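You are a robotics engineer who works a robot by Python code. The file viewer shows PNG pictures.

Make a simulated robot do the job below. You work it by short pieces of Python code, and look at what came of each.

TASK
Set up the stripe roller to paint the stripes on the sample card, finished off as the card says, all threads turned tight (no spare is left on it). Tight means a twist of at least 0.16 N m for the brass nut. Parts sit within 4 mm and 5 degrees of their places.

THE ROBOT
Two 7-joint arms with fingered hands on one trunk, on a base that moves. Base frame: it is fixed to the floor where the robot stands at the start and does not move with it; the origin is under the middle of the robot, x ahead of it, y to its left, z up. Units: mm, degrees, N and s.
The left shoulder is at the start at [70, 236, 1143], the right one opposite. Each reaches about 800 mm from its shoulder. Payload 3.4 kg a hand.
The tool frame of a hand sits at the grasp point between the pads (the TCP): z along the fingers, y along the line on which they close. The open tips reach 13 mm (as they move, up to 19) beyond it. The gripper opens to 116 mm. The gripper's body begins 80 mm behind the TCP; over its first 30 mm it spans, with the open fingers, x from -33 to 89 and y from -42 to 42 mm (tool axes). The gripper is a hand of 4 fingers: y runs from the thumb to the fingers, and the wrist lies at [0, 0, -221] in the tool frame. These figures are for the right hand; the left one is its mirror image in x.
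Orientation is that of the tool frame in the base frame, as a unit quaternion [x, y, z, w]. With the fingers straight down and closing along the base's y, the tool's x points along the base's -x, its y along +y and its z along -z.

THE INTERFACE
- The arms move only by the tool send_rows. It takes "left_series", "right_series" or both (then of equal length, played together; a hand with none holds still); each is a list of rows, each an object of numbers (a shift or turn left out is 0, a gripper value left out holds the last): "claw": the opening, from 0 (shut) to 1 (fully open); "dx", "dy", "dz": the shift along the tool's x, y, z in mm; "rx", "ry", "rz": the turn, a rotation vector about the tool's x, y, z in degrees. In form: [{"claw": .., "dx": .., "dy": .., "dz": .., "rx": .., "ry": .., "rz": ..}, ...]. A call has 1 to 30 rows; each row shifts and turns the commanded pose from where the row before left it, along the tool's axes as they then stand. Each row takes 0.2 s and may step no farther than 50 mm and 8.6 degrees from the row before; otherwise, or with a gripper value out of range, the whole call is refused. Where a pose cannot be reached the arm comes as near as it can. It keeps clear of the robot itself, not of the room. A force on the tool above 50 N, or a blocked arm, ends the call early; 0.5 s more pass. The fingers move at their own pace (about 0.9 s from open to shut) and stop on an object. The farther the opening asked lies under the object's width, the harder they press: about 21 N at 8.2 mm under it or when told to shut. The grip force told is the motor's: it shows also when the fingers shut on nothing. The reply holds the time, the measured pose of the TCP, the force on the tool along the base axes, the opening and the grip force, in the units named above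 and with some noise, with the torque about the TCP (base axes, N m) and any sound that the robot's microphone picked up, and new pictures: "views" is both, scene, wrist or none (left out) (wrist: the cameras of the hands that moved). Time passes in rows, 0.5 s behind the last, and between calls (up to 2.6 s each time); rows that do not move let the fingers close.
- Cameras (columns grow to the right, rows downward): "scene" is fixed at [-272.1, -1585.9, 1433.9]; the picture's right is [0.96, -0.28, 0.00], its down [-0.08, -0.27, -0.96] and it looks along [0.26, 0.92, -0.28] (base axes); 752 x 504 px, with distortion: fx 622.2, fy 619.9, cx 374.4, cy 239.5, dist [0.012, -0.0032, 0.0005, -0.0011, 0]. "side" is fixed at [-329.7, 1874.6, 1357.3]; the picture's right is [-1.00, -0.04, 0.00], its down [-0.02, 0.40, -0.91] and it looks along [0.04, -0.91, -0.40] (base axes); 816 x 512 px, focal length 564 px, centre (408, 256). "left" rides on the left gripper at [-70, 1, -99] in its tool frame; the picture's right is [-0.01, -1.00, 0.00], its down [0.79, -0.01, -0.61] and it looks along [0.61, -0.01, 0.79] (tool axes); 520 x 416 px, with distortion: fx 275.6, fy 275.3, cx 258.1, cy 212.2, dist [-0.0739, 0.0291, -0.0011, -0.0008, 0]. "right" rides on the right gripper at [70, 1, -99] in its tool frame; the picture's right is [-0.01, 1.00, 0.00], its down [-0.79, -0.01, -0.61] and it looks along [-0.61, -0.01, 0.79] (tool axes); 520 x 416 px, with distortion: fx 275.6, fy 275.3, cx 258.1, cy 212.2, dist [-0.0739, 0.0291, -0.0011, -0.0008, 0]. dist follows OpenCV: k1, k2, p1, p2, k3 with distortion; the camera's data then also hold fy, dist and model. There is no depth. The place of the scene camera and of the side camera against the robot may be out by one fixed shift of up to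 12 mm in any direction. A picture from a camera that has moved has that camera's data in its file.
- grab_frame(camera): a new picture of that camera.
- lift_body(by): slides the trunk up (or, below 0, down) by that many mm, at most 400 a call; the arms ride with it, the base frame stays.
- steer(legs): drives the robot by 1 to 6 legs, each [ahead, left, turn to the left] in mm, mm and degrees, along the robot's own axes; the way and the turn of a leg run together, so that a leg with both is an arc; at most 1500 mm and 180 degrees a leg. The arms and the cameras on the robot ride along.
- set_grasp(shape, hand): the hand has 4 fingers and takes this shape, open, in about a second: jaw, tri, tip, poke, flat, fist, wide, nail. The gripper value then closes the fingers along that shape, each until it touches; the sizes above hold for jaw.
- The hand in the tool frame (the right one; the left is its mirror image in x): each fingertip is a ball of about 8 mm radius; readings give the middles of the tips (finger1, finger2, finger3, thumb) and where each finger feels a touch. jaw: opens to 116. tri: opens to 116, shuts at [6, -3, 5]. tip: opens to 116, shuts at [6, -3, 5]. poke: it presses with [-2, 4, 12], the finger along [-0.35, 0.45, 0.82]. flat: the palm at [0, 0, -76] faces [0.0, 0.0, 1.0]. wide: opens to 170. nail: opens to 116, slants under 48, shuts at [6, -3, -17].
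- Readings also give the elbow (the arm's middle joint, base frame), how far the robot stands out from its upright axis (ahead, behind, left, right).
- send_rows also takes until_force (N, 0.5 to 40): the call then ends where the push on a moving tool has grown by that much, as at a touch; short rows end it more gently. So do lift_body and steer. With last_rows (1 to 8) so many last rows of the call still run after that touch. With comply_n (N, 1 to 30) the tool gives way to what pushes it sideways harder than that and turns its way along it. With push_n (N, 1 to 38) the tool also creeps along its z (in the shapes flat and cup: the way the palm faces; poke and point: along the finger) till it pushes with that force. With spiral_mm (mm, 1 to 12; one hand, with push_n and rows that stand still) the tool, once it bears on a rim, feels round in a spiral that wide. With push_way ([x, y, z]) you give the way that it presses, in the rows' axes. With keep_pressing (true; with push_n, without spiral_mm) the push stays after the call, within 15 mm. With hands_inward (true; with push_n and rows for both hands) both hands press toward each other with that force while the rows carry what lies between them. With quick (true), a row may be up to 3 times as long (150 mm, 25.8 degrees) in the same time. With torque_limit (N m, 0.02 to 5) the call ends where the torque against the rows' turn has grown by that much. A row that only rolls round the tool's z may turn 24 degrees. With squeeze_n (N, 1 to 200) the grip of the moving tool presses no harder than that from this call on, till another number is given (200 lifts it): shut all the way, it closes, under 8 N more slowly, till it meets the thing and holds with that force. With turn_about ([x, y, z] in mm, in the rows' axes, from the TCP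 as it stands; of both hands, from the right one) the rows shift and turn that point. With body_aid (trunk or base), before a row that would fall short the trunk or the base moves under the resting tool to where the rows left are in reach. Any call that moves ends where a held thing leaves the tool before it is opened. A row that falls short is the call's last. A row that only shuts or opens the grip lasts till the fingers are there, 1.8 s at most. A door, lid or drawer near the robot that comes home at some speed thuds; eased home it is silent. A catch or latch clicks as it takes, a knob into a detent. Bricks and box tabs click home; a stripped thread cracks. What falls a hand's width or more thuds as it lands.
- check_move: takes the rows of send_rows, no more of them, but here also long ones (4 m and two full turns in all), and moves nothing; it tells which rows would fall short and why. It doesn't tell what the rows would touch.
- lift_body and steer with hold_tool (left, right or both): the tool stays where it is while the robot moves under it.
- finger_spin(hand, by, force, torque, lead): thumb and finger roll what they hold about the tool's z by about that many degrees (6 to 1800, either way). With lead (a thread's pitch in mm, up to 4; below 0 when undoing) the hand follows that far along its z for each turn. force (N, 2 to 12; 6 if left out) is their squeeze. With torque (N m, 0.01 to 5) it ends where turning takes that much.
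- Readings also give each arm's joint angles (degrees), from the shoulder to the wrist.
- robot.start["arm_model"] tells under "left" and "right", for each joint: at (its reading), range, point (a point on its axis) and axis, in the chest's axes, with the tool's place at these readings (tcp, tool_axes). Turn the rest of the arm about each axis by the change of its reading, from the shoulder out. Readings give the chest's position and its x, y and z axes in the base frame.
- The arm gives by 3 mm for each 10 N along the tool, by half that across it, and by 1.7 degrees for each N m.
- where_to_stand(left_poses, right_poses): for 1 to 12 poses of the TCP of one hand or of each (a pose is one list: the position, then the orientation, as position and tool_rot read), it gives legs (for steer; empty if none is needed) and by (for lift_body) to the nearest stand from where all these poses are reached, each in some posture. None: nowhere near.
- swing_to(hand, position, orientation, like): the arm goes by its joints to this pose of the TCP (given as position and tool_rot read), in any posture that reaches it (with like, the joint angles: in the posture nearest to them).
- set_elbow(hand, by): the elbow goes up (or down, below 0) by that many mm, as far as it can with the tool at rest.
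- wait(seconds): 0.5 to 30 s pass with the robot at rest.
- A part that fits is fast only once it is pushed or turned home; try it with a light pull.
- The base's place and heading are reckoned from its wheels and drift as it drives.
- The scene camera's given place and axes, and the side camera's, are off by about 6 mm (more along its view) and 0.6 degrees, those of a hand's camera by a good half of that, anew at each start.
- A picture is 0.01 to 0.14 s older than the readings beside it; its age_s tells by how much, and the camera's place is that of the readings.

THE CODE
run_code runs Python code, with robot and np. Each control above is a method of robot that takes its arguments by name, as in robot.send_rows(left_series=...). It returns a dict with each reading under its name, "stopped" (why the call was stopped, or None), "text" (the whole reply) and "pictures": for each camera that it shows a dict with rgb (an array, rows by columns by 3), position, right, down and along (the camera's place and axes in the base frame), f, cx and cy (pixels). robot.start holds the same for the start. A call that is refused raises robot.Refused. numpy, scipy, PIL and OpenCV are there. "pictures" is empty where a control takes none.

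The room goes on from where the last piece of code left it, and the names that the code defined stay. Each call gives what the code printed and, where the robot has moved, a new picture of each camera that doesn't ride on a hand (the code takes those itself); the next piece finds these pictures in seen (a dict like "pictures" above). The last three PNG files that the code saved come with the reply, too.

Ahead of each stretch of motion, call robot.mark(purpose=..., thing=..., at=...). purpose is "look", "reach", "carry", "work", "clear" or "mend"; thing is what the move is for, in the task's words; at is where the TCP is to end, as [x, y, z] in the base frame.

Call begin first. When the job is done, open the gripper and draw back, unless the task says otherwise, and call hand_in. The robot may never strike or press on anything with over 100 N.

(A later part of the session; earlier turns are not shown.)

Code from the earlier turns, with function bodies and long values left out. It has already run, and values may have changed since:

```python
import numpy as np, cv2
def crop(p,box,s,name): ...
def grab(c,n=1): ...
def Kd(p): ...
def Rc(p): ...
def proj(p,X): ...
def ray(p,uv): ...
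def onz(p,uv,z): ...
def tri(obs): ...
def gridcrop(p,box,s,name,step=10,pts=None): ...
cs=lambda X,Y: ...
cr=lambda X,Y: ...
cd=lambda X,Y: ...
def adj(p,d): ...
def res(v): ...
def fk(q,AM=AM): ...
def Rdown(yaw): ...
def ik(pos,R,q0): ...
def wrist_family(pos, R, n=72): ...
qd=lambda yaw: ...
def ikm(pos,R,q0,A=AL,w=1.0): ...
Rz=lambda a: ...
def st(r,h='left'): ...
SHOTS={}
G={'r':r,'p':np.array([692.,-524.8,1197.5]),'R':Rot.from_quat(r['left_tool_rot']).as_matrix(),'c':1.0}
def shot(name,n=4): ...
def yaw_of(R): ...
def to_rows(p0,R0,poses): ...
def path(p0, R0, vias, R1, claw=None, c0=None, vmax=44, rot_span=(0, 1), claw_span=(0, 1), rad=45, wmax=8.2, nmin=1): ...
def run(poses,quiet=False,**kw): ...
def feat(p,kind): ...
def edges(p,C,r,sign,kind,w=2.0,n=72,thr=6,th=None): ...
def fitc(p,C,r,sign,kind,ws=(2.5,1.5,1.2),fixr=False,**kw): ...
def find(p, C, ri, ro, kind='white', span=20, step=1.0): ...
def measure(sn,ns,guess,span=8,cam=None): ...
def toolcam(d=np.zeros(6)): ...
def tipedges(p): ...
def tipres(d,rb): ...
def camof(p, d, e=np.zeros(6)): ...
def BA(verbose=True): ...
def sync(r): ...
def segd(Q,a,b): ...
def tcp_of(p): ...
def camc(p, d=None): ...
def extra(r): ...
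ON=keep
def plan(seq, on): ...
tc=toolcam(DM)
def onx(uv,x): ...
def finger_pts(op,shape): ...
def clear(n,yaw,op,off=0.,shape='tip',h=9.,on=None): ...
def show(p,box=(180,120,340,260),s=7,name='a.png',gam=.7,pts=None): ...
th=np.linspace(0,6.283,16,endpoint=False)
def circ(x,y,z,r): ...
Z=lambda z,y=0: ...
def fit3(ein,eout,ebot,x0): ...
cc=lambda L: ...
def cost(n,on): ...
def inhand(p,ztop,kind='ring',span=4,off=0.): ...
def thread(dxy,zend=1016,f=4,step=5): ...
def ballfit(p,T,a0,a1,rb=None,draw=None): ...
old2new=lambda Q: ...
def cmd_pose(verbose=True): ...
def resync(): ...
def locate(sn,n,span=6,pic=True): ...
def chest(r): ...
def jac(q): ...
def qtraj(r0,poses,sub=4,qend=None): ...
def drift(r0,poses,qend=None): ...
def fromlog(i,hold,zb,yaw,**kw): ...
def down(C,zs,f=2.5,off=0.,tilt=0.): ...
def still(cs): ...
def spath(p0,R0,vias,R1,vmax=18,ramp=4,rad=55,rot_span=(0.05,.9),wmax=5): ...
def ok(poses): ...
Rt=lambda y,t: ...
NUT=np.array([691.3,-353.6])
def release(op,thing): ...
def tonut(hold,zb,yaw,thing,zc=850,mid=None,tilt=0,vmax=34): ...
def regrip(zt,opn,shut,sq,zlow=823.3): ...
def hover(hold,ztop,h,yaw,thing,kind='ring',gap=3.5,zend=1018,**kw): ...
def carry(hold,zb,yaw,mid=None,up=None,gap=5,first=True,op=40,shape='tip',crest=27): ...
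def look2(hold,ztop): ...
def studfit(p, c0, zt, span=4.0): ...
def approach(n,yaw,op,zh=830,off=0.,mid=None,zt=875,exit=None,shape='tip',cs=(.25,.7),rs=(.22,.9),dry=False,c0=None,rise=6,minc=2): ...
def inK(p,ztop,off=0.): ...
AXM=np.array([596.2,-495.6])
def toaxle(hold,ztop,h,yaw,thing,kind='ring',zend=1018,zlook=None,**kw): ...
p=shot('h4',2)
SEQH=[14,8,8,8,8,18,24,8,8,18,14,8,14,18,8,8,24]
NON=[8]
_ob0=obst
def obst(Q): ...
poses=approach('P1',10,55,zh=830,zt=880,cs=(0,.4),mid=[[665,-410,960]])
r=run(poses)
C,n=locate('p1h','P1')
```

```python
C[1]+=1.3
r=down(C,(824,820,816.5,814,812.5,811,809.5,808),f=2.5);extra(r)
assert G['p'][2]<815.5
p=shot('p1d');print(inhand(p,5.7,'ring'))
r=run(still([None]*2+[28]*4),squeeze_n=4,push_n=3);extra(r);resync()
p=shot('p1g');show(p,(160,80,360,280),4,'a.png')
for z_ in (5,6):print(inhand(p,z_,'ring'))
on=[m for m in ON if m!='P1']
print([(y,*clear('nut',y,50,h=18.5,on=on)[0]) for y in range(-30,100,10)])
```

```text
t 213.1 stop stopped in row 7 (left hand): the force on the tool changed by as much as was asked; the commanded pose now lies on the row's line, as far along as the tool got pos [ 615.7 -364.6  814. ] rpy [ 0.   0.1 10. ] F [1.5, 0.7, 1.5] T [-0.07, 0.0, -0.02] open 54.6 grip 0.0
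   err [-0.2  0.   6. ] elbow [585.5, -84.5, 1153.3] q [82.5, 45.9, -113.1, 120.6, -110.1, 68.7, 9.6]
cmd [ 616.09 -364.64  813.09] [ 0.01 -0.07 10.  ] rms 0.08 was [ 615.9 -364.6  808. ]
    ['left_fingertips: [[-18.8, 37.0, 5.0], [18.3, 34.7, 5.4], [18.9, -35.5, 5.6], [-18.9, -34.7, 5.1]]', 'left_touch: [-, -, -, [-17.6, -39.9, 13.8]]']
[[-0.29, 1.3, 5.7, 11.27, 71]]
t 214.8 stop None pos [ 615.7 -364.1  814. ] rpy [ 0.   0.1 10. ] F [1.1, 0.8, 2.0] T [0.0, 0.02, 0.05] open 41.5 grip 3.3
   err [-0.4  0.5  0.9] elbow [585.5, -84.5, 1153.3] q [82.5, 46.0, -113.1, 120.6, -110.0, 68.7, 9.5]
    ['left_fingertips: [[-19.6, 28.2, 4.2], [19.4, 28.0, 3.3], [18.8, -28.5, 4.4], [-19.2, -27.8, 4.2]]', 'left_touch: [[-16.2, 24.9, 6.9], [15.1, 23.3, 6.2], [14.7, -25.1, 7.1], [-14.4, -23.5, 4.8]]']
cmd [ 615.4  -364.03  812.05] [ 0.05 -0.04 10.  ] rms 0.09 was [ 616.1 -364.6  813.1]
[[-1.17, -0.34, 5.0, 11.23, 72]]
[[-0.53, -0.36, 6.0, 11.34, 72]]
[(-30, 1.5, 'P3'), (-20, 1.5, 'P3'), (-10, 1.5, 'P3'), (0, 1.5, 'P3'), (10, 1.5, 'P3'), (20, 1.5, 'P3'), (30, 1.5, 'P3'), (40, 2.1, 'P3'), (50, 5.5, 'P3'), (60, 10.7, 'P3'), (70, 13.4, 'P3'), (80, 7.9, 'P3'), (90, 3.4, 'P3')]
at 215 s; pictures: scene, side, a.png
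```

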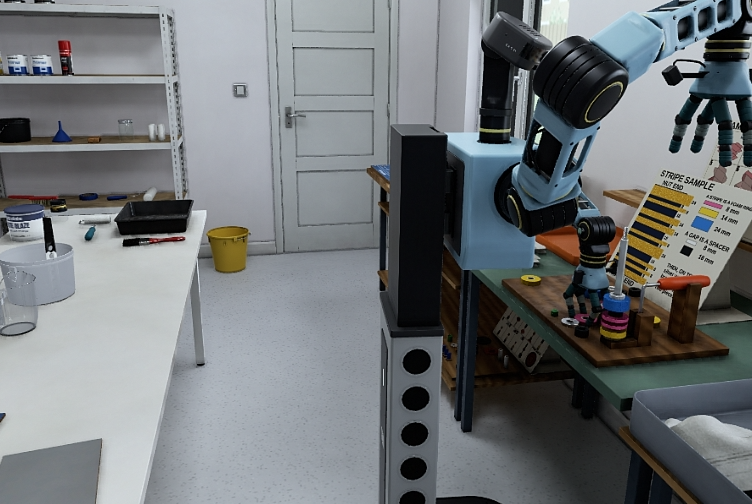

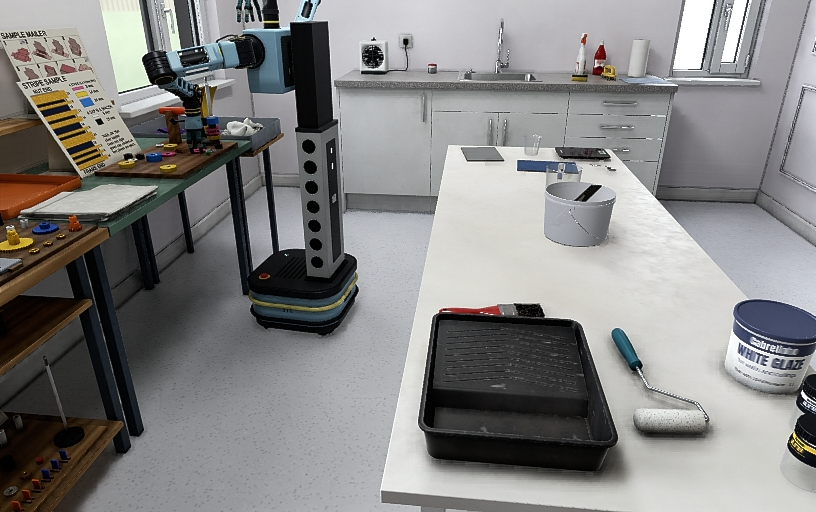

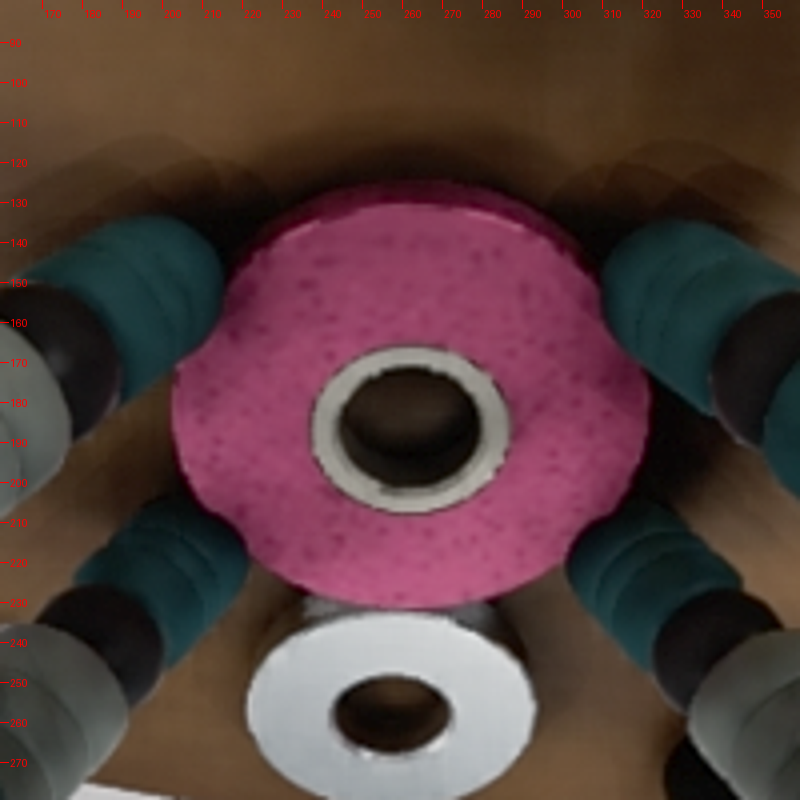

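```python
poses,T,zt=tonut((-.4,-.3),13.9,10,'pink foam ring',zc=837,vmax=22)
print([q.round().tolist() for q,_,_ in poses],zt)
r=run(poses);extra(r)
assert not r['stopped'] and all(r['left_touch'])
p=shot('p1n');show(p,(160,80,360,260),4,'b.png',pts=proj(camc(p),np.c_[NUT[0]+4.9*np.cos(th),NUT[1]+4.9*np.sin(th),813.7+0*th]))
h=inhand(p,6.3,'ring');print(h)
assert abs(h[0][3]-11.27)<.2
r=regrip(828.1,49,28,9,823.7)
p=shot('p1r');show(p,(160,80,360,260),4,'a.png')
for z_ in (0,1,2,3):print(z_,inhand(p,z_,'ring'))
ON.discard('P1')
```

```text
[[615.0, -364.0, 816.0], [615.0, -364.0, 823.0], [617.0, -364.0, 831.0], [634.0, -361.0, 837.0], [654.0, -359.0, 837.0], [675.0, -356.0, 837.0], [687.0, -354.0, 836.0], [691.0, -353.0, 833.0]] 827.6
t 216.8 stop None pos [ 690.  -352.8  832.1] rpy [0.  0.2 9.9] F [0.3, 0.3, 0.2] T [0.0, 0.02, 0.0] open 41.3 grip 4.3
   err [-0.9  0.6 -0.5] elbow [589.4, -85.8, 1162.7] q [84.6, 45.7, -108.6, 107.8, -100.9, 69.9, -5.4]
    ['left_fingertips: [[-19.6, 28.2, 4.2], [19.4, 28.0, 3.3], [18.8, -28.5, 4.4], [-19.2, -27.8, 4.2]]', 'left_touch: [[-15.3, 22.5, 5.5], [15.2, 23.1, 6.5], [15.6, -23.9, 4.4], [-14.8, -23.6, 5.2]]']
[[-0.45, -0.36, 6.3, 11.33, 72]]
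t 218.0 stop None pos [ 691.1 -353.8  827. ] rpy [ 0.   0.1 10. ] F [0.0, 0.2, 0.4] T [0.01, -0.04, 0.0] open 41.3 grip 3.6
t 220.8 stop None pos [ 690.9 -353.5  823.5] rpy [0.  0.1 9.9] F [-0.4, 0.6, -0.1] T [0.02, -0.03, 0.02] open 38.4 grip 7.3
   err [ 0.  -0.1 -0.2] elbow [590.2, -88.5, 1159.2] q [83.6, 45.2, -109.0, 106.9, -101.8, 69.0, -5.3]
    ['left_fingertips: [[-19.2, 25.9, 3.8], [19.3, 26.0, 4.2], [18.9, -28.1, 4.8], [-17.6, -26.1, 4.2]]', 'left_touch: [[-15.1, 20.9, 3.5], [15.1, 20.2, 3.1], [15.3, -23.8, 5.1], [-17.1, -23.3, 4.0]]']
0 [[-1.96, -1.76, 0.0, 11.09, 72]]
1 [[-1.29, -1.8, 1.0, 11.2, 72]]
2 [[-0.62, -1.84, 2.0, 11.31, 72]]
3 [[0.05, -1.88, 3.0, 11.42, 72]]
at 221 s; pictures: scene, side, b.png, a.png
```

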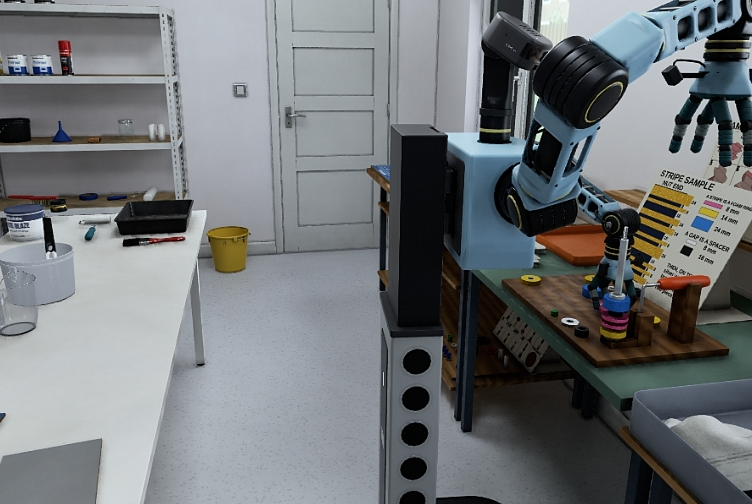

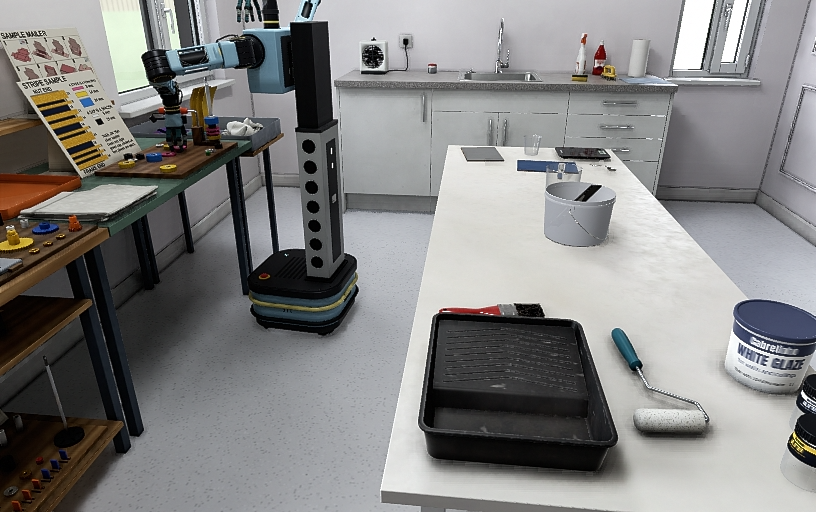

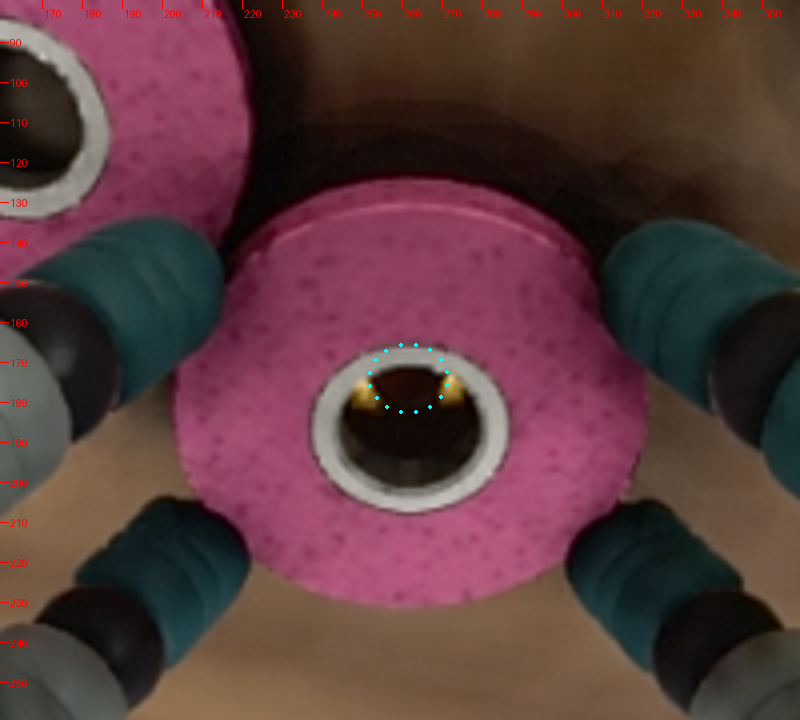

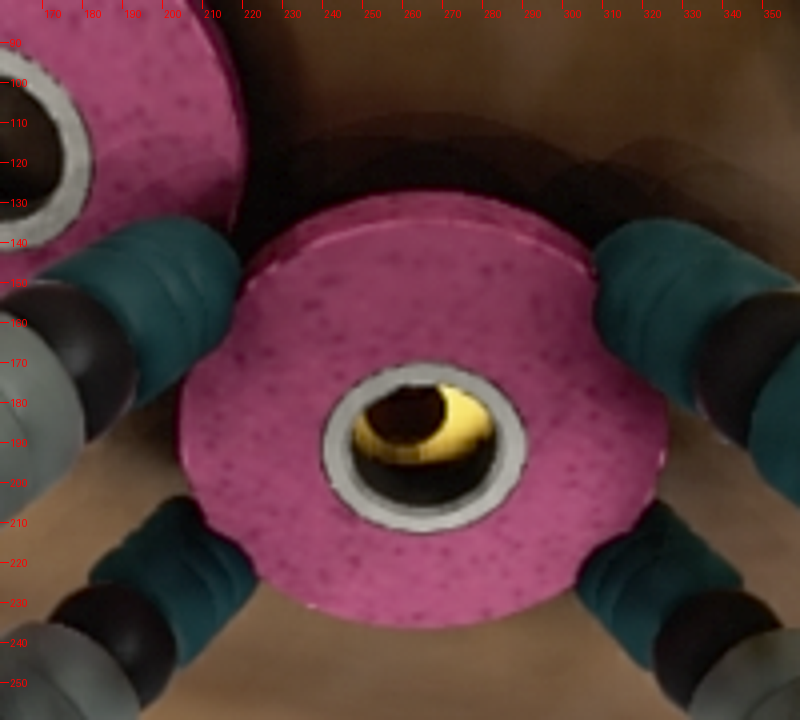

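```python
for off,op in ((0,26),(-19,36),(19,36)):
    print(off,[(y,*clear('K2',y,op,off=off,h=12)[0]) for y in range(-60,121,5) if clear('K2',y,op,off=off,h=12)[0][0]>2])
d=toaxle((-.7,-1.8),1.8,8,10,'pink foam ring')
```

```text
0 [(-15, 2.2, 'K3'), (-10, 4.5, 'K3'), (-5, 6.0, 'W3'), (0, 3.8, 'W3'), (90, 4.1, 'K3'), (95, 3.2, 'K3')]
-19 [(50, 3.9, 'B2'), (55, 4.7, 'K3'), (60, 2.4, 'K3')]
19 []
(14, 'axle') 12 [[635.0, -436.0, 1114.0], [611.0, -471.0, 1113.0], [597.0, -492.0, 1103.0], [595.0, -494.0, 1093.0]]
t 223.8 stop None pos [ 595.2 -494.7 1093.2] rpy [0.1 0.1 9.9] F [-0.4, 0.1, 0.3] T [-0.03, 0.03, -0.03] open 37.7 grip 8.8
   err [ 0.  -0.8 -0.1] elbow [605.4, -188.0, 1294.0] q [111.7, 22.4, -88.4, 109.0, -67.9, 92.7, 17.4]
    ['left_fingertips: [[-18.0, 25.5, 4.1], [19.3, 24.9, 3.9], [18.9, -28.1, 4.8], [-17.6, -26.1, 4.2]]', 'left_touch: [[-15.7, 21.0, 3.9], [14.5, 21.1, 4.3], [15.4, -24.4, 5.8], [-17.4, -23.2, 3.3]]']
held [-0.98, -2.08, 1.8, 11.33, 72]
t 225.7 stop None pos [ 596.  -493.8 1072.1] rpy [0.  0.1 9.9] F [-0.4, -0.8, -0.1] T [0.0, 0.01, -0.02] open 37.9 grip 8.9
   err [ 1.1 -0.1  0.8] elbow [611.2, -190.1, 1282.7] q [109.7, 22.9, -90.2, 110.8, -70.4, 90.4, 18.0]
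    ['left_fingertips: [[-19.0, 26.3, 2.7], [19.3, 24.9, 3.9], [18.8, -27.7, 4.7], [-19.0, -25.0, 3.8]]', 'left_touch: [[-14.7, 21.6, 3.5], [14.0, 21.2, 3.5], [16.0, -23.3, 4.6], [-16.9, -22.9, 4.9]]']
pred [[266.6 202.6]] zt -6.2000000000000455
held [-1.51, 0.02, 1.8, 9.58, 37] stud (array([-0.48, -0.58, -5.64]), 246, np.float64(4.6)) correct [ 1.03 -0.6 ]
at 226 s; pictures: scene, side, b.png, a.png
```

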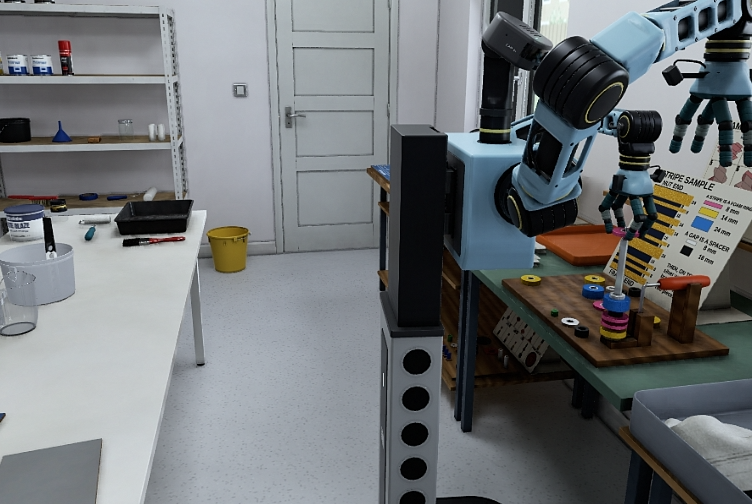

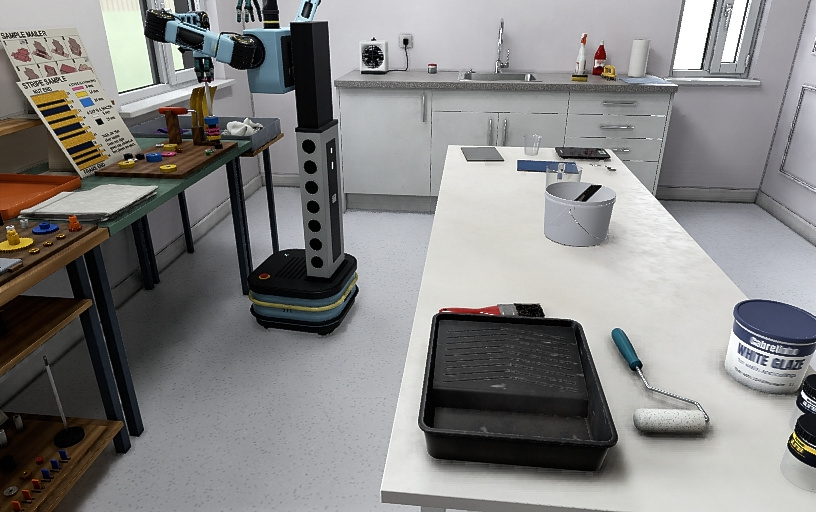

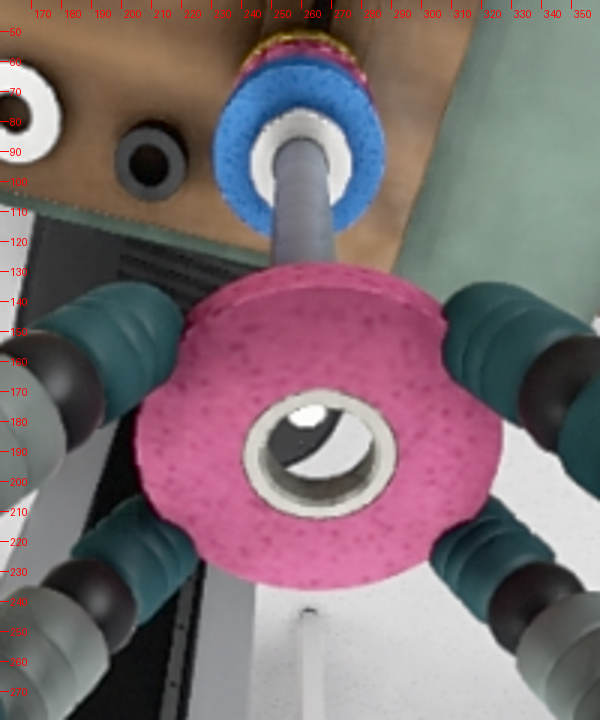

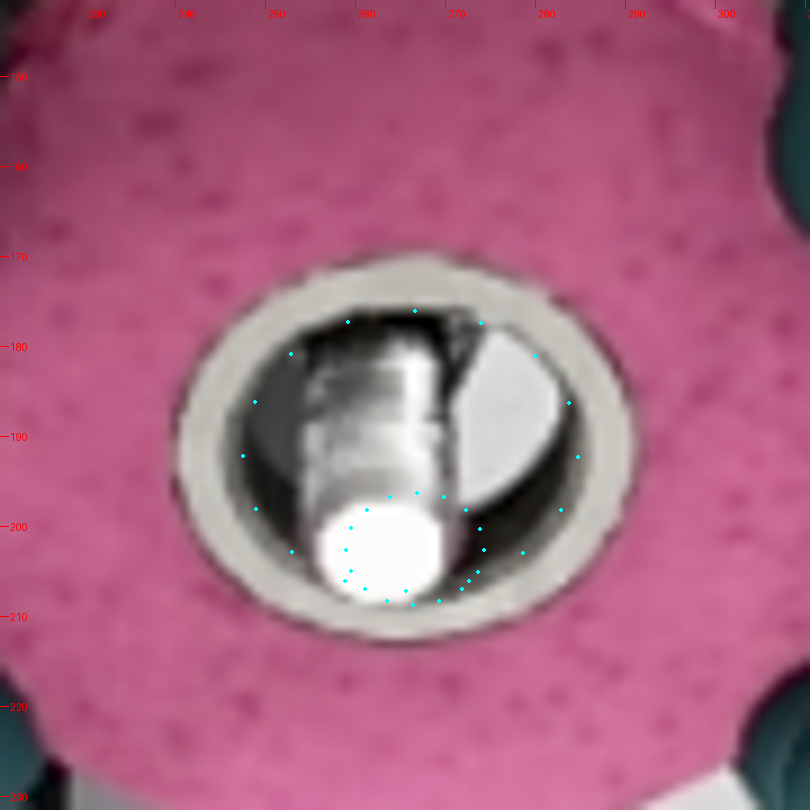

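```python
def refit(p,hh,ztop,kind):
    c=camc(p);C=p['cp']+p['cR']@[hh[0],hh[1],ztop]
    f=fitc(c,C,11.3,-1,'white',ws=(1.2,1.,.8)) if kind=='ring' else fitc(c,C,9.2,1,'K',thr=3,ws=(1.2,1.)) if kind=='K' else None
    if not f or f['n']<45:return hh
    return (p['cR'].T@(f['C']-p['cp'])).round(2).tolist()+[round(float(f['r']),2),f['n']]
def toaxle(hold,ztop,h,yaw,thing,kind='ring',zend=1018,zlook=None,**kw):
    poses,T=carry(hold,ztop+h,yaw,gap=6,**kw)
    robot.mark(purpose='carry',thing=thing,at=[*map(float,T),zend])
    r=run(poses);extra(r)
    if r['stopped']:resync();return None
    p=shot('hov',2);show(p,(160,40,360,280),3,'b.png')
    hh=inK(p,ztop,hold[0]) if kind=='K' else inhand(p,ztop,kind,off=hold[0])[0];print('held',hh)
    dxy=np.array(hold)-hh[:2]
    assert np.linalg.norm(dxy)<3.5
    zl=zlook or max(1054+ztop+h,1077.5+ztop-8)
    r=thread(dxy,zend=zl,f=3)
    if r['stopped']:resync()
    p,zt=look2(hh[:2],ztop);zt+=.7*(r['left_position'][2]-G['p'][2]);s=studfit(p,hh[:2],zt)
    hh=refit(p,hh,ztop,kind)
    d=s[0][:2]-hh[:2];print('held',hh,'stud',s,'correct',d.round(2));return d
print(refit(SHOTS['mid'],[-1,-2.08],1.8,'ring'))
r=thread((.4,1.3),zend=1020,f=4)
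if r['stopped']:resync()
assert not r['stopped']
r=release(52,'pink foam ring');NON[0]=9
assert not any(r.get('left_touch') or [])
poses=approach('K2',53,36,zh=842,zt=890,off=-19)
r=run(poses);extra(r)
C,n=locate('k2h','K2')
```

```text
[-0.78, -1.84, 1.8, 11.34, 72]
t 228.4 stop None pos [ 594.9 -492.2 1018.4] rpy [0.1 0.1 9.9] F [-0.2, 0.4, -0.4] T [-0.01, -0.02, -0.03] open 37.9 grip 8.9
   err [ 0.6  0.3 -1.6] elbow [615.9, -189.9, 1259.1] q [105.2, 23.3, -94.8, 114.0, -76.7, 85.6, 19.5]
    ['left_fingertips: [[-19.0, 26.3, 2.7], [19.3, 24.9, 3.9], [18.8, -27.7, 4.7], [-19.0, -25.0, 3.8]]', 'left_touch: [[-15.5, 21.4, 4.2], [14.7, 21.2, 4.2], [15.7, -23.8, 3.6], [-17.2, -22.9, 4.1]]']
    ['left_fingertips: [[-19.1, 34.5, 4.1], [18.9, 34.2, 3.5], [19.2, -33.7, 4.7], [-18.0, -34.1, 4.5]]']
(3, 'axle') 11
t 232.8 stop None pos [ 787.4 -261.5  839.7] rpy [-0.2 -0.1 53. ] F [-1.3, -0.8, -0.7] T [0.03, -0.02, 0.01] open 34.9 grip 0.0
   err [-0.4  2.9 -2.3] elbow [575.9, -69.4, 1175.7] q [87.6, 50.0, -109.7, 88.2, -91.2, 68.3, 11.8]
    ['left_fingertips: [[-18.7, 26.5, 4.4], [19.1, 26.3, 4.2], [18.9, -26.1, 5.3], [-18.9, -25.7, 5.6]]']
K2 seen [ 800.7 -248.4  820. ] 9.03 66 9.03 66 shift [ 0.5 -0.2] in tool [-20.6  -0.7  22. ]
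at 233 s; pictures: scene, side, b.png, a.png
```

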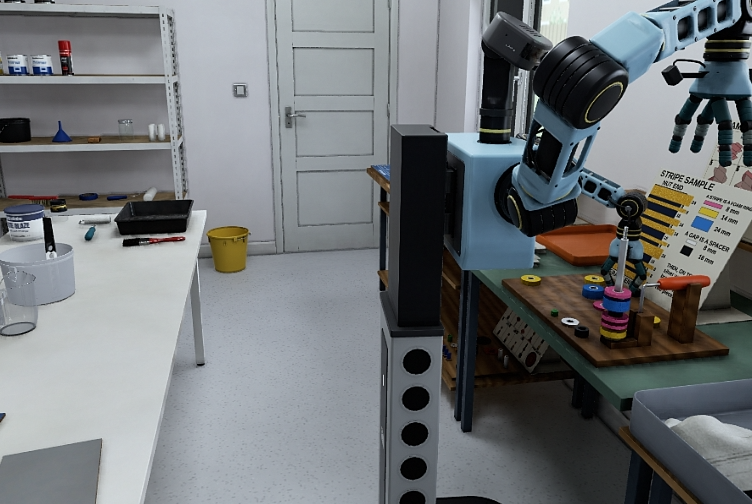

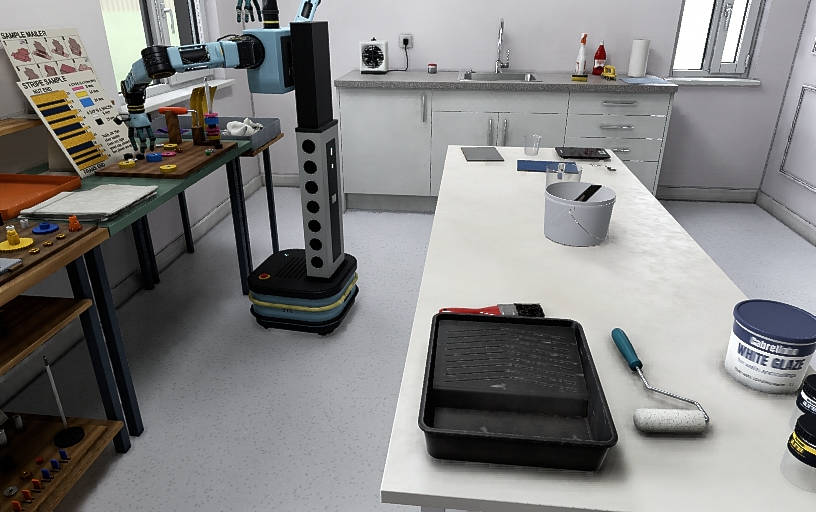

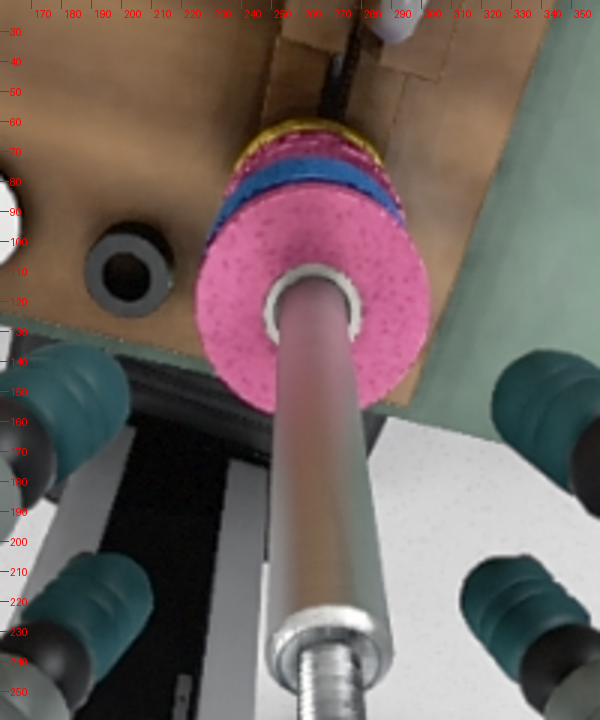

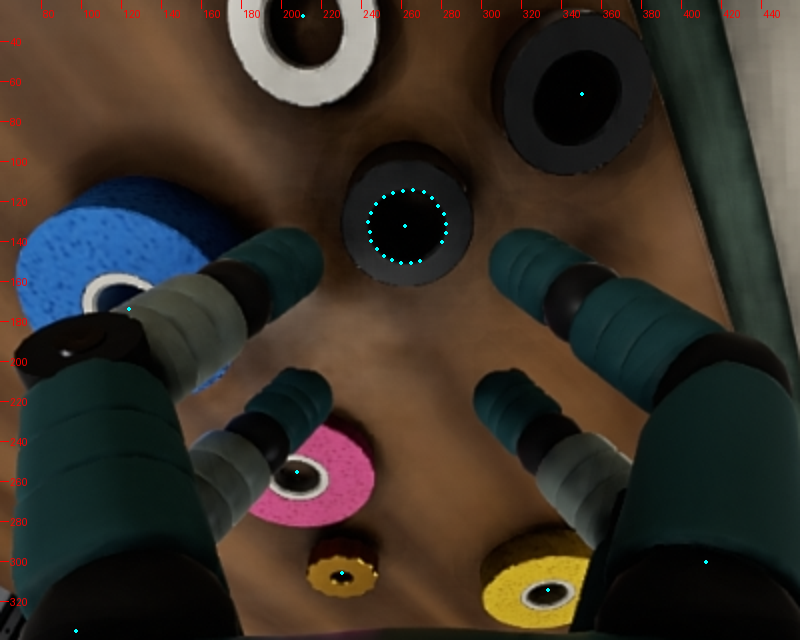

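```python
r=robot.grab_frame(camera='left');print({k:r[k] for k in r if k not in('pictures','text')}, r['text'][:300])
G['r']=dict(G['r']);G['r']['left_position']=list(G['p']+[0,0,-.5])
C,n=locate('k2h','K2')
```

```text
{'stopped': None, 'taken': ''} taken
K2 seen [ 800.3 -249.   818.2] 9.17 65 9.17 65 shift [ 0.1 -0.8] in tool [-19.8  -0.8  23.8]
at 233 s; pictures: a.png
```

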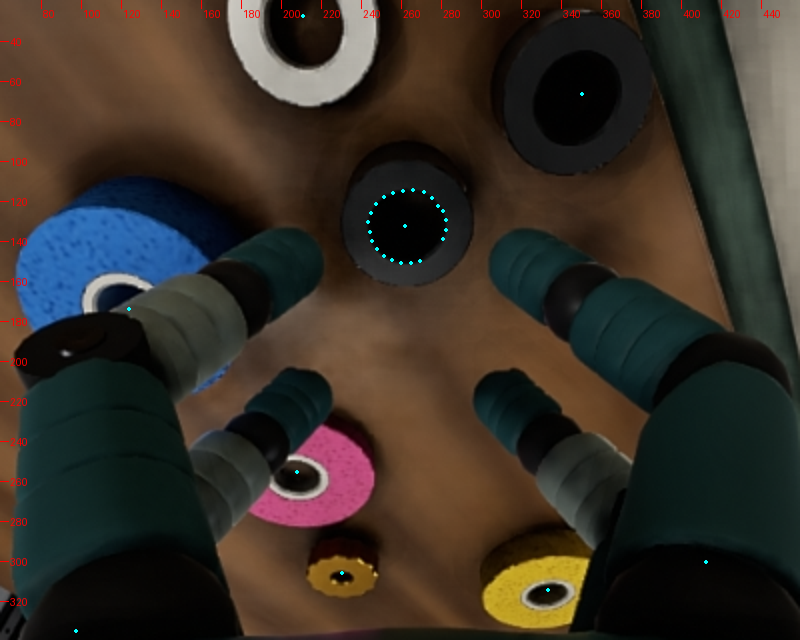

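```python
C=np.array([800.6,-248.6,818])
r=down(C,(838,835,833),f=2.5,off=-19)
C,n=locate('k2h','K2',pic=False)
r=down(C,(829,824,820,817,816.5),f=2.5,off=-19);extra(r)
assert not r['stopped']
p=shot('k2d');h=inK(p,-1.2,-19);print(h)
assert abs(h[0]+19)<1.5
r=run(still([19,None,None]),squeeze_n=8);extra(r)
p=shot('k2g');show(p,(160,60,360,260),4,'a.png',gam=.5)
for z_ in (-2,-1):print(inK(p,z_,-19))
ON.discard('K2')
for n in ('Y4','Y1','Y2'):
    print(n,[(y,*clear(n,y,57,h=10)[0],clear(n,y,57,h=10)[1][0]) for y in range(-40,101,10)])
```

```text
t 233.9 stop None pos [ 790.6 -263.7  832.9] rpy [-0.1 -0.1 53. ] F [-1.0, 0.4, -0.2] T [0.02, 0.0, 0.01] open 34.9 grip 0.0
   err [ 1.6 -0.  -0.1] elbow [581.6, -74.9, 1171.5] q [86.6, 49.2, -109.8, 86.9, -91.3, 67.5, 11.5]
K2 seen [ 800.3 -247.4  817.8] 9.1 65 9.1 65 shift [0.1 0.9] in tool [-19.8   0.8  15.2]
t 235.1 stop None pos [ 789.7 -262.9  816.4] rpy [-0.1 -0.1 53. ] F [-0.3, 0.6, -0.3] T [0.01, 0.03, 0.02] open 34.9 grip 0.1
   err [ 1.  -0.5 -0.1] elbow [581.4, -73.9, 1163.5] q [84.7, 48.4, -110.1, 85.4, -92.0, 65.7, 11.1]
    ['left_fingertips: [[-18.7, 26.5, 4.4], [19.1, 26.3, 4.2], [18.9, -26.1, 5.3], [-18.9, -25.7, 5.6]]']
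[-19.63, -0.26, -1.2, 9.11, 63]
t 236.2 stop None pos [ 789.7 -262.8  816.2] rpy [-0.2 -0.1 53. ] F [0.6, -0.3, 0.1] T [0.0, -0.02, 0.0] open 22.8 grip 7.8
   err [ 1.  -0.4 -0.3] elbow [581.4, -73.9, 1163.5] q [84.7, 48.4, -110.1, 85.4, -92.0, 65.6, 11.1]
    ['left_fingertips: [[-18.8, 20.1, 4.5], [18.9, 9.5, 1.2], [19.8, -9.1, 1.2], [-19.0, -19.8, 5.6]]', 'left_touch: [[-18.3, 15.6, 5.6], -, -, [-18.5, -14.4, 5.6]]']
[-19.69, 0.28, -2.0, 9.1, 64]
[-19.19, 0.26, -1.0, 9.19, 64]
Y4 [(-40, 30.3, 'W5', 5.8), (-30, 37.4, 'W5', 9.3), (-20, 31.5, 'W5', 1.9), (-10, 24.4, 'W5', -2.5), (0, 17.6, 'W5', -2.8), (10, 11.5, 'W5', 1.2), (20, 6.9, 'W5', 0.9), (30, 4.5, 'W5', -2.9), (40, 4.9, 'W5', -2.4), (50, 8.2, 'W5', 2.2), (60, 13.3, 'W5', 9.8), (70, 9.0, 'W5', 18.3), (80, 5.3, 'W5', 23.3), (90, 4.3, 'W5', 22.8), (100, 6.3, 'W5', 21.0)]
Y1 [(-40, 99.0, '', 226.2), (-30, 99.0, '', 229.7), (-20, 99.0, '', 229.5), (-10, 96.7, 'B2', 227.3), (0, 90.9, 'B2', 227.1), (10, 87.2, 'B2', 229.0), (20, 85.8, 'B2', 230.2), (30, 86.8, 'B2', 226.7), (40, 90.1, 'B2', 224.1), (50, 86.8, 'B2', 222.6), (60, 85.8, 'B2', 222.3), (70, 87.3, 'B2', 223.0), (80, 91.1, 'B2', 224.9), (90, 96.3, 'Y2', 225.2), (100, 96.6, 'Y2', 223.2)]
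Y2 [(-40, 8.1, 'W3', 63.1), (-30, 3.6, 'W3', 66.6), (-20, 1.6, 'W3', 66.4), (-10, 2.6, 'W3', 64.2), (0, 6.4, 'W3', 64.0), (10, 10.9, 'W3', 65.9), (20, 5.6, 'W3', 67.1), (30, 2.2, 'W3', 63.6), (40, 1.7, 'W3', 61.0), (50, 4.2, 'W3', 59.5), (60, 9.1, 'W3', 59.2), (70, 15.3, 'W3', 59.9), (80, 22.2, 'W3', 61.8), (90, 29.3, 'W3', 62.1), (100, 29.3, 'B2', 60.1)]
at 236 s; pictures: scene, side, a.png
```

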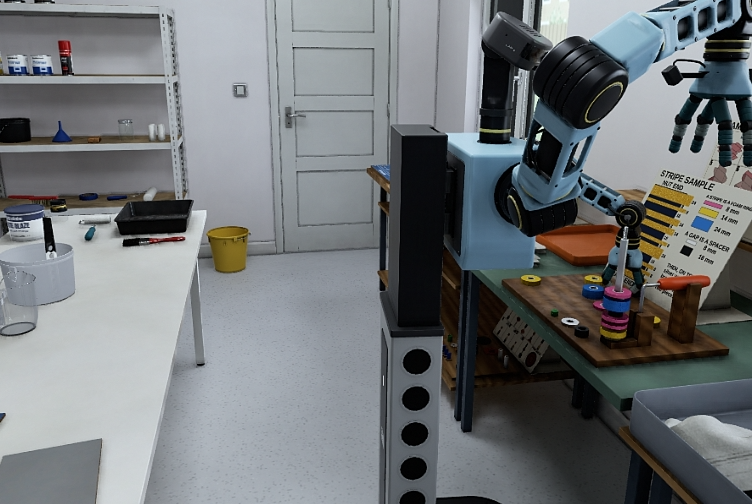

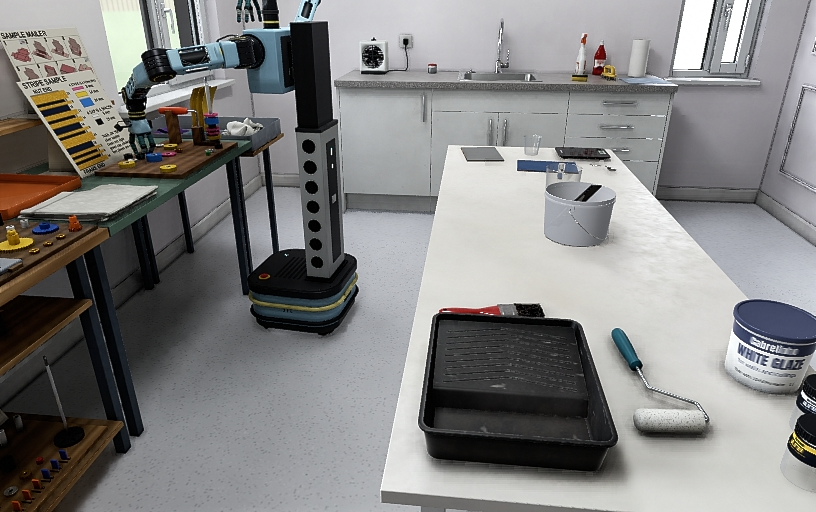

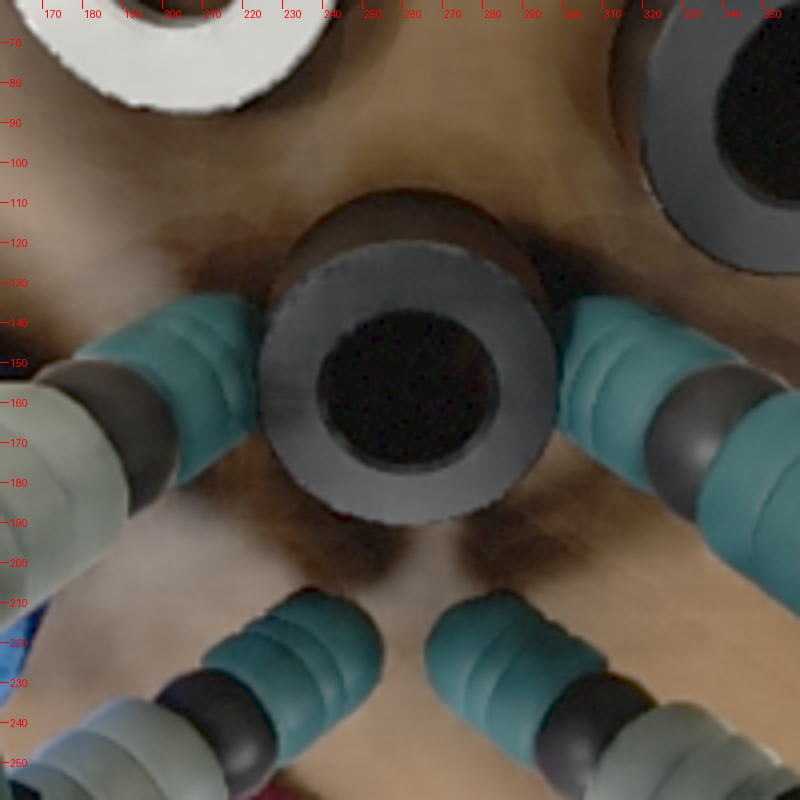

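```python
d=toaxle((-19.4,.3),-1.5,18,40,'black spacer',kind='K',op=24)
```

```text
(25, 'axle') 14 [[628.0, -454.0, 1121.0], [600.0, -487.0, 1120.0], [583.0, -506.0, 1110.0], [582.0, -508.0, 1100.0]]
t 240.2 stop None pos [ 582.  -508.4 1099.5] rpy [-0.1 -0.1 40.2] F [-0.1, -0.6, -0.1] T [0.0, -0.01, 0.02] open 22.3 grip 7.8
   err [ 0.5 -0.1 -0.5] elbow [601.8, -205.1, 1307.9] q [115.6, 19.6, -90.2, 108.3, -64.7, 90.2, 49.0]
    ['left_fingertips: [[-18.8, 20.1, 4.5], [19.2, 8.2, 0.4], [18.7, -7.6, -0.5], [-19.0, -19.8, 5.6]]', 'left_touch: [[-18.4, 16.0, 5.3], -, -, [-18.6, -14.9, 4.7]]']
held [-14.1, 0.33, -1.5, 10.23, 24]
Traceback (most recent call last):
  File "code119", line 1, in <module>
    d=toaxle((-19.4,.3),-1.5,18,40,'black spacer',kind='K',op=24)
  File "code116", line 14, in toaxle
    assert np.linalg.norm(dxy)<3.5
           ^^^^^^^^^^^^^^^^^^^^^^^
AssertionError
at 240 s; pictures: scene, side, b.png
```

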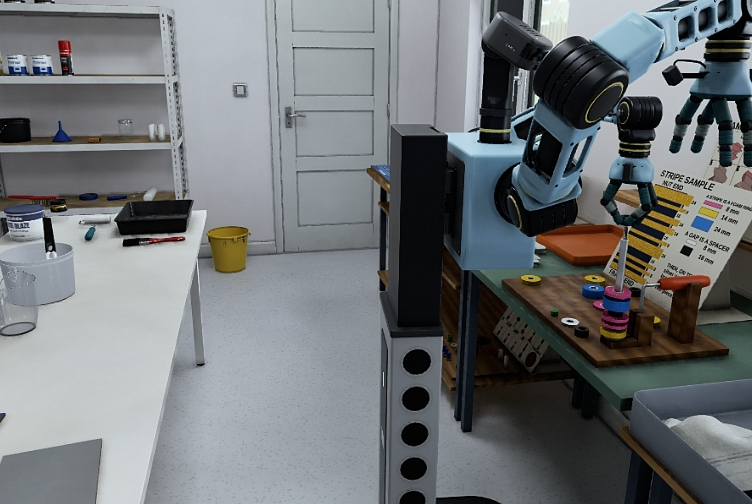

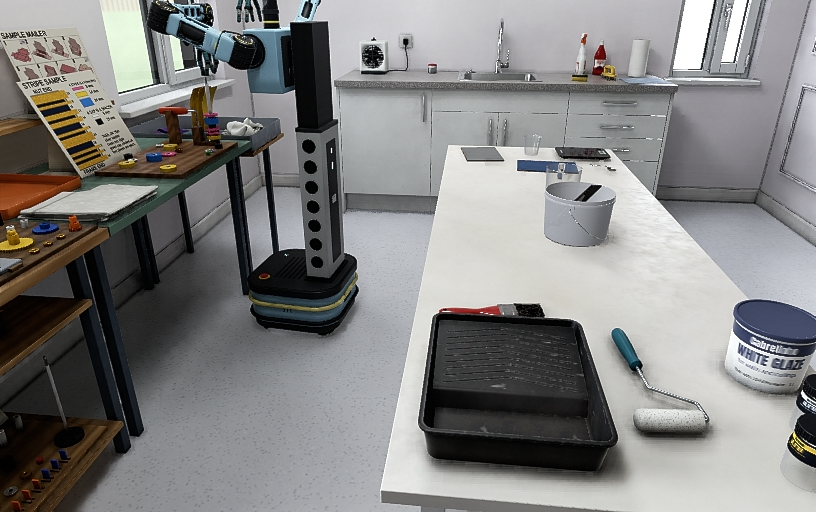

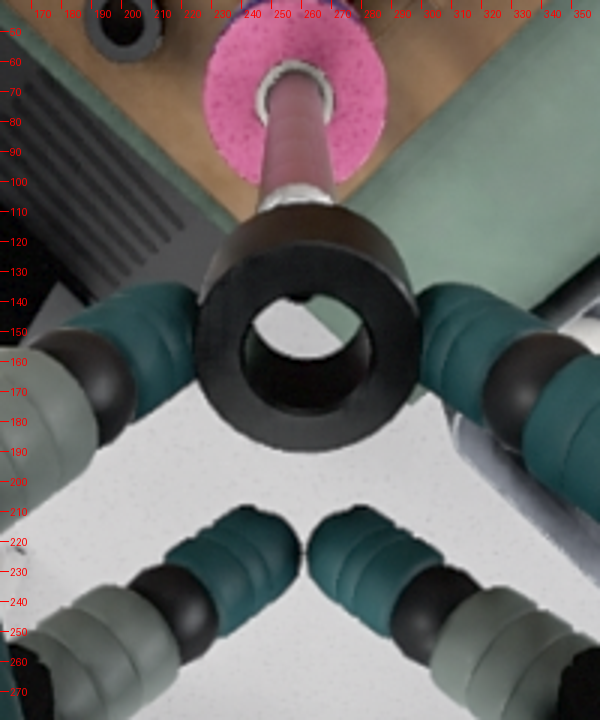

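```python
p=SHOTS['hov'];ax=G['R'].T@(np.array([*AXM,1077.5])-G['p']);print(ax,proj(tc,[ax]))
r=thread((0,.8),zend=1071,f=3)
if r['stopped']:resync()
p,zt=look2((-19.3,.3),-1.5);print(studfit(p,(-19.3,.3),zt),refit(p,[-19.3,.3],-1.5,'K'))
```

```text
[-19.4   0.3  22.5] [[260.85315512 135.36658336]]
t 241.9 stop None pos [ 581.  -508.2 1071.5] rpy [-0.1 -0.1 40.2] F [0.1, 0.2, -0.6] T [-0.02, -0.02, 0.0] open 22.3 grip 8.1
   err [-0.  -0.5  0.5] elbow [606.7, -197.8, 1299.1] q [113.2, 20.1, -92.7, 111.1, -68.0, 87.2, 50.2]
    ['left_fingertips: [[-18.8, 20.1, 4.5], [19.2, 8.2, 0.4], [18.7, -7.6, -0.5], [-19.0, -19.8, 5.6]]', 'left_touch: [[-17.9, 15.7, 4.7], -, -, [-18.6, -15.3, 5.5]]']
pred [[261.7 164.7]] zt -6.5
(array([-23.3,  -1.4,  -6.5]), 116, np.float64(49.6)) [-19.51, 0.05, -1.5, 9.23, 69]
at 242 s; pictures: scene, side, a.png
```

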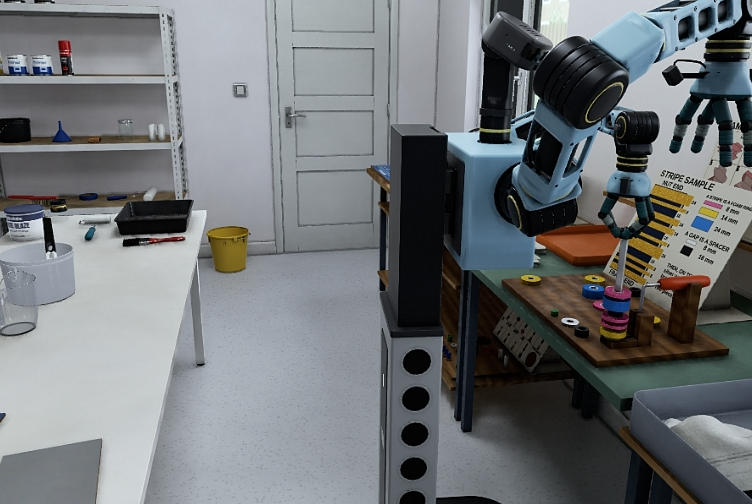

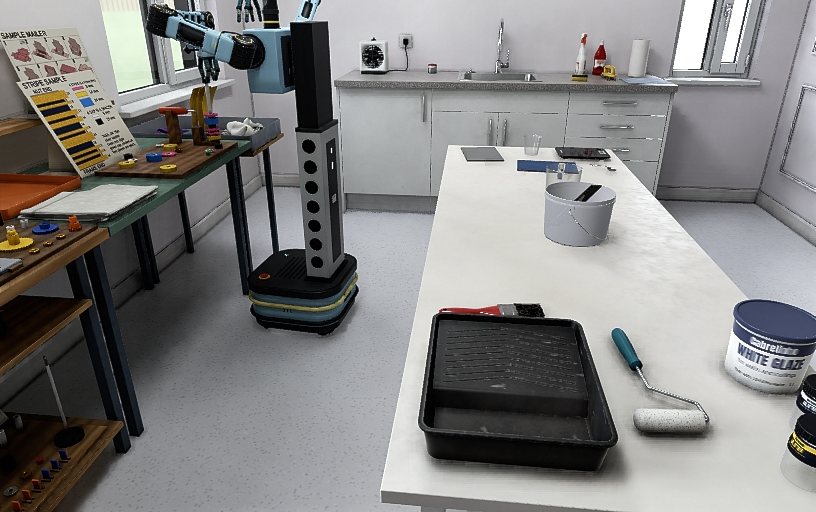

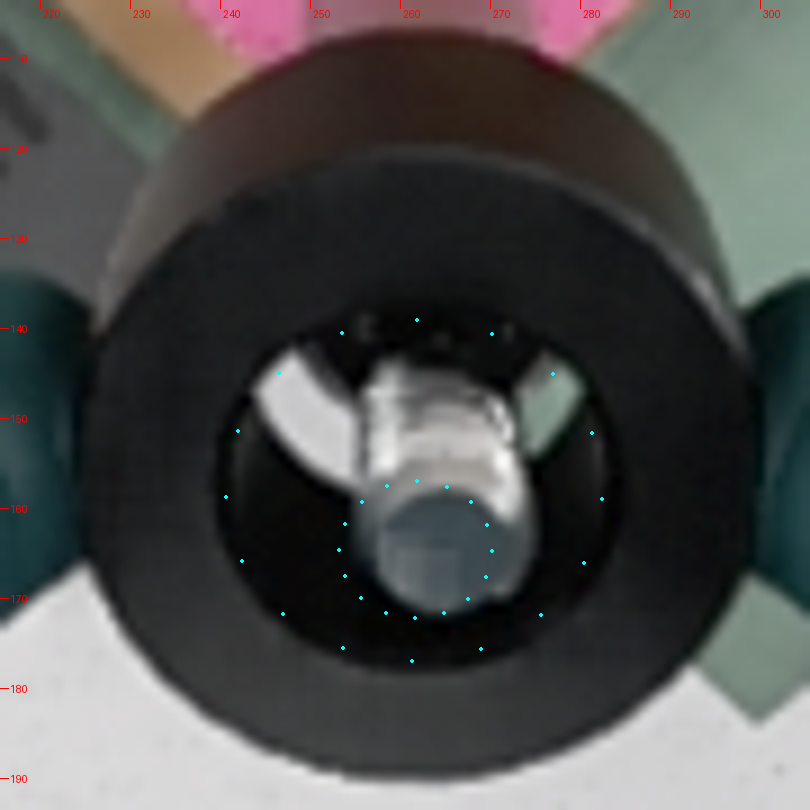

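```python
r=thread((.2,-.95),zend=1022,f=4)
if r['stopped']:resync()
assert not r['stopped']
NON[0]=10
poses=approach('Y4',70,56,zh=838,zt=900,dry=True,c0=46,cs=(0,.4),mid=[[725,-405,985]],rs=(.25,.75))
```

```text
t 244.5 stop None pos [ 581.6 -508.3 1023. ] rpy [-0.1 -0.1 40.2] F [-0.9, -0.3, -0.8] T [-0.01, -0.01, 0.0] open 22.3 grip 8.2
   err [0.1 0.2 1. ] elbow [612.5, -204.0, 1279.0] q [110.1, 19.3, -98.1, 113.1, -73.1, 81.5, 51.5]
    ['left_fingertips: [[-18.8, 20.1, 4.5], [19.2, 8.2, 0.4], [18.7, -7.6, -0.5], [-19.0, -19.8, 5.6]]', 'left_touch: [[-18.0, 16.5, 5.0], -, -, [-19.2, -14.8, 5.2]]']
[(13, 'axle'), (15, 'axle'), (34, 'axle'), (52, 'handle'), (46, 'handle'), (33, 'post2'), (23, 'post2'), (18, 'post2'), (18, 'post2'), (17, 'post2')] 10
[[594.0, -498.0, 1023.0], [622.0, -474.0, 1025.0], [654.0, -449.0, 1025.0], [686.0, -427.0, 1013.0], [715.0, -412.0, 988.0], [735.0, -410.0, 953.0], [747.0, -414.0, 914.0], [752.0, -417.0, 874.0], [753.0, -417.0, 848.0], [753.0, -417.0, 838.0]]
at 244 s; pictures: scene, side
```

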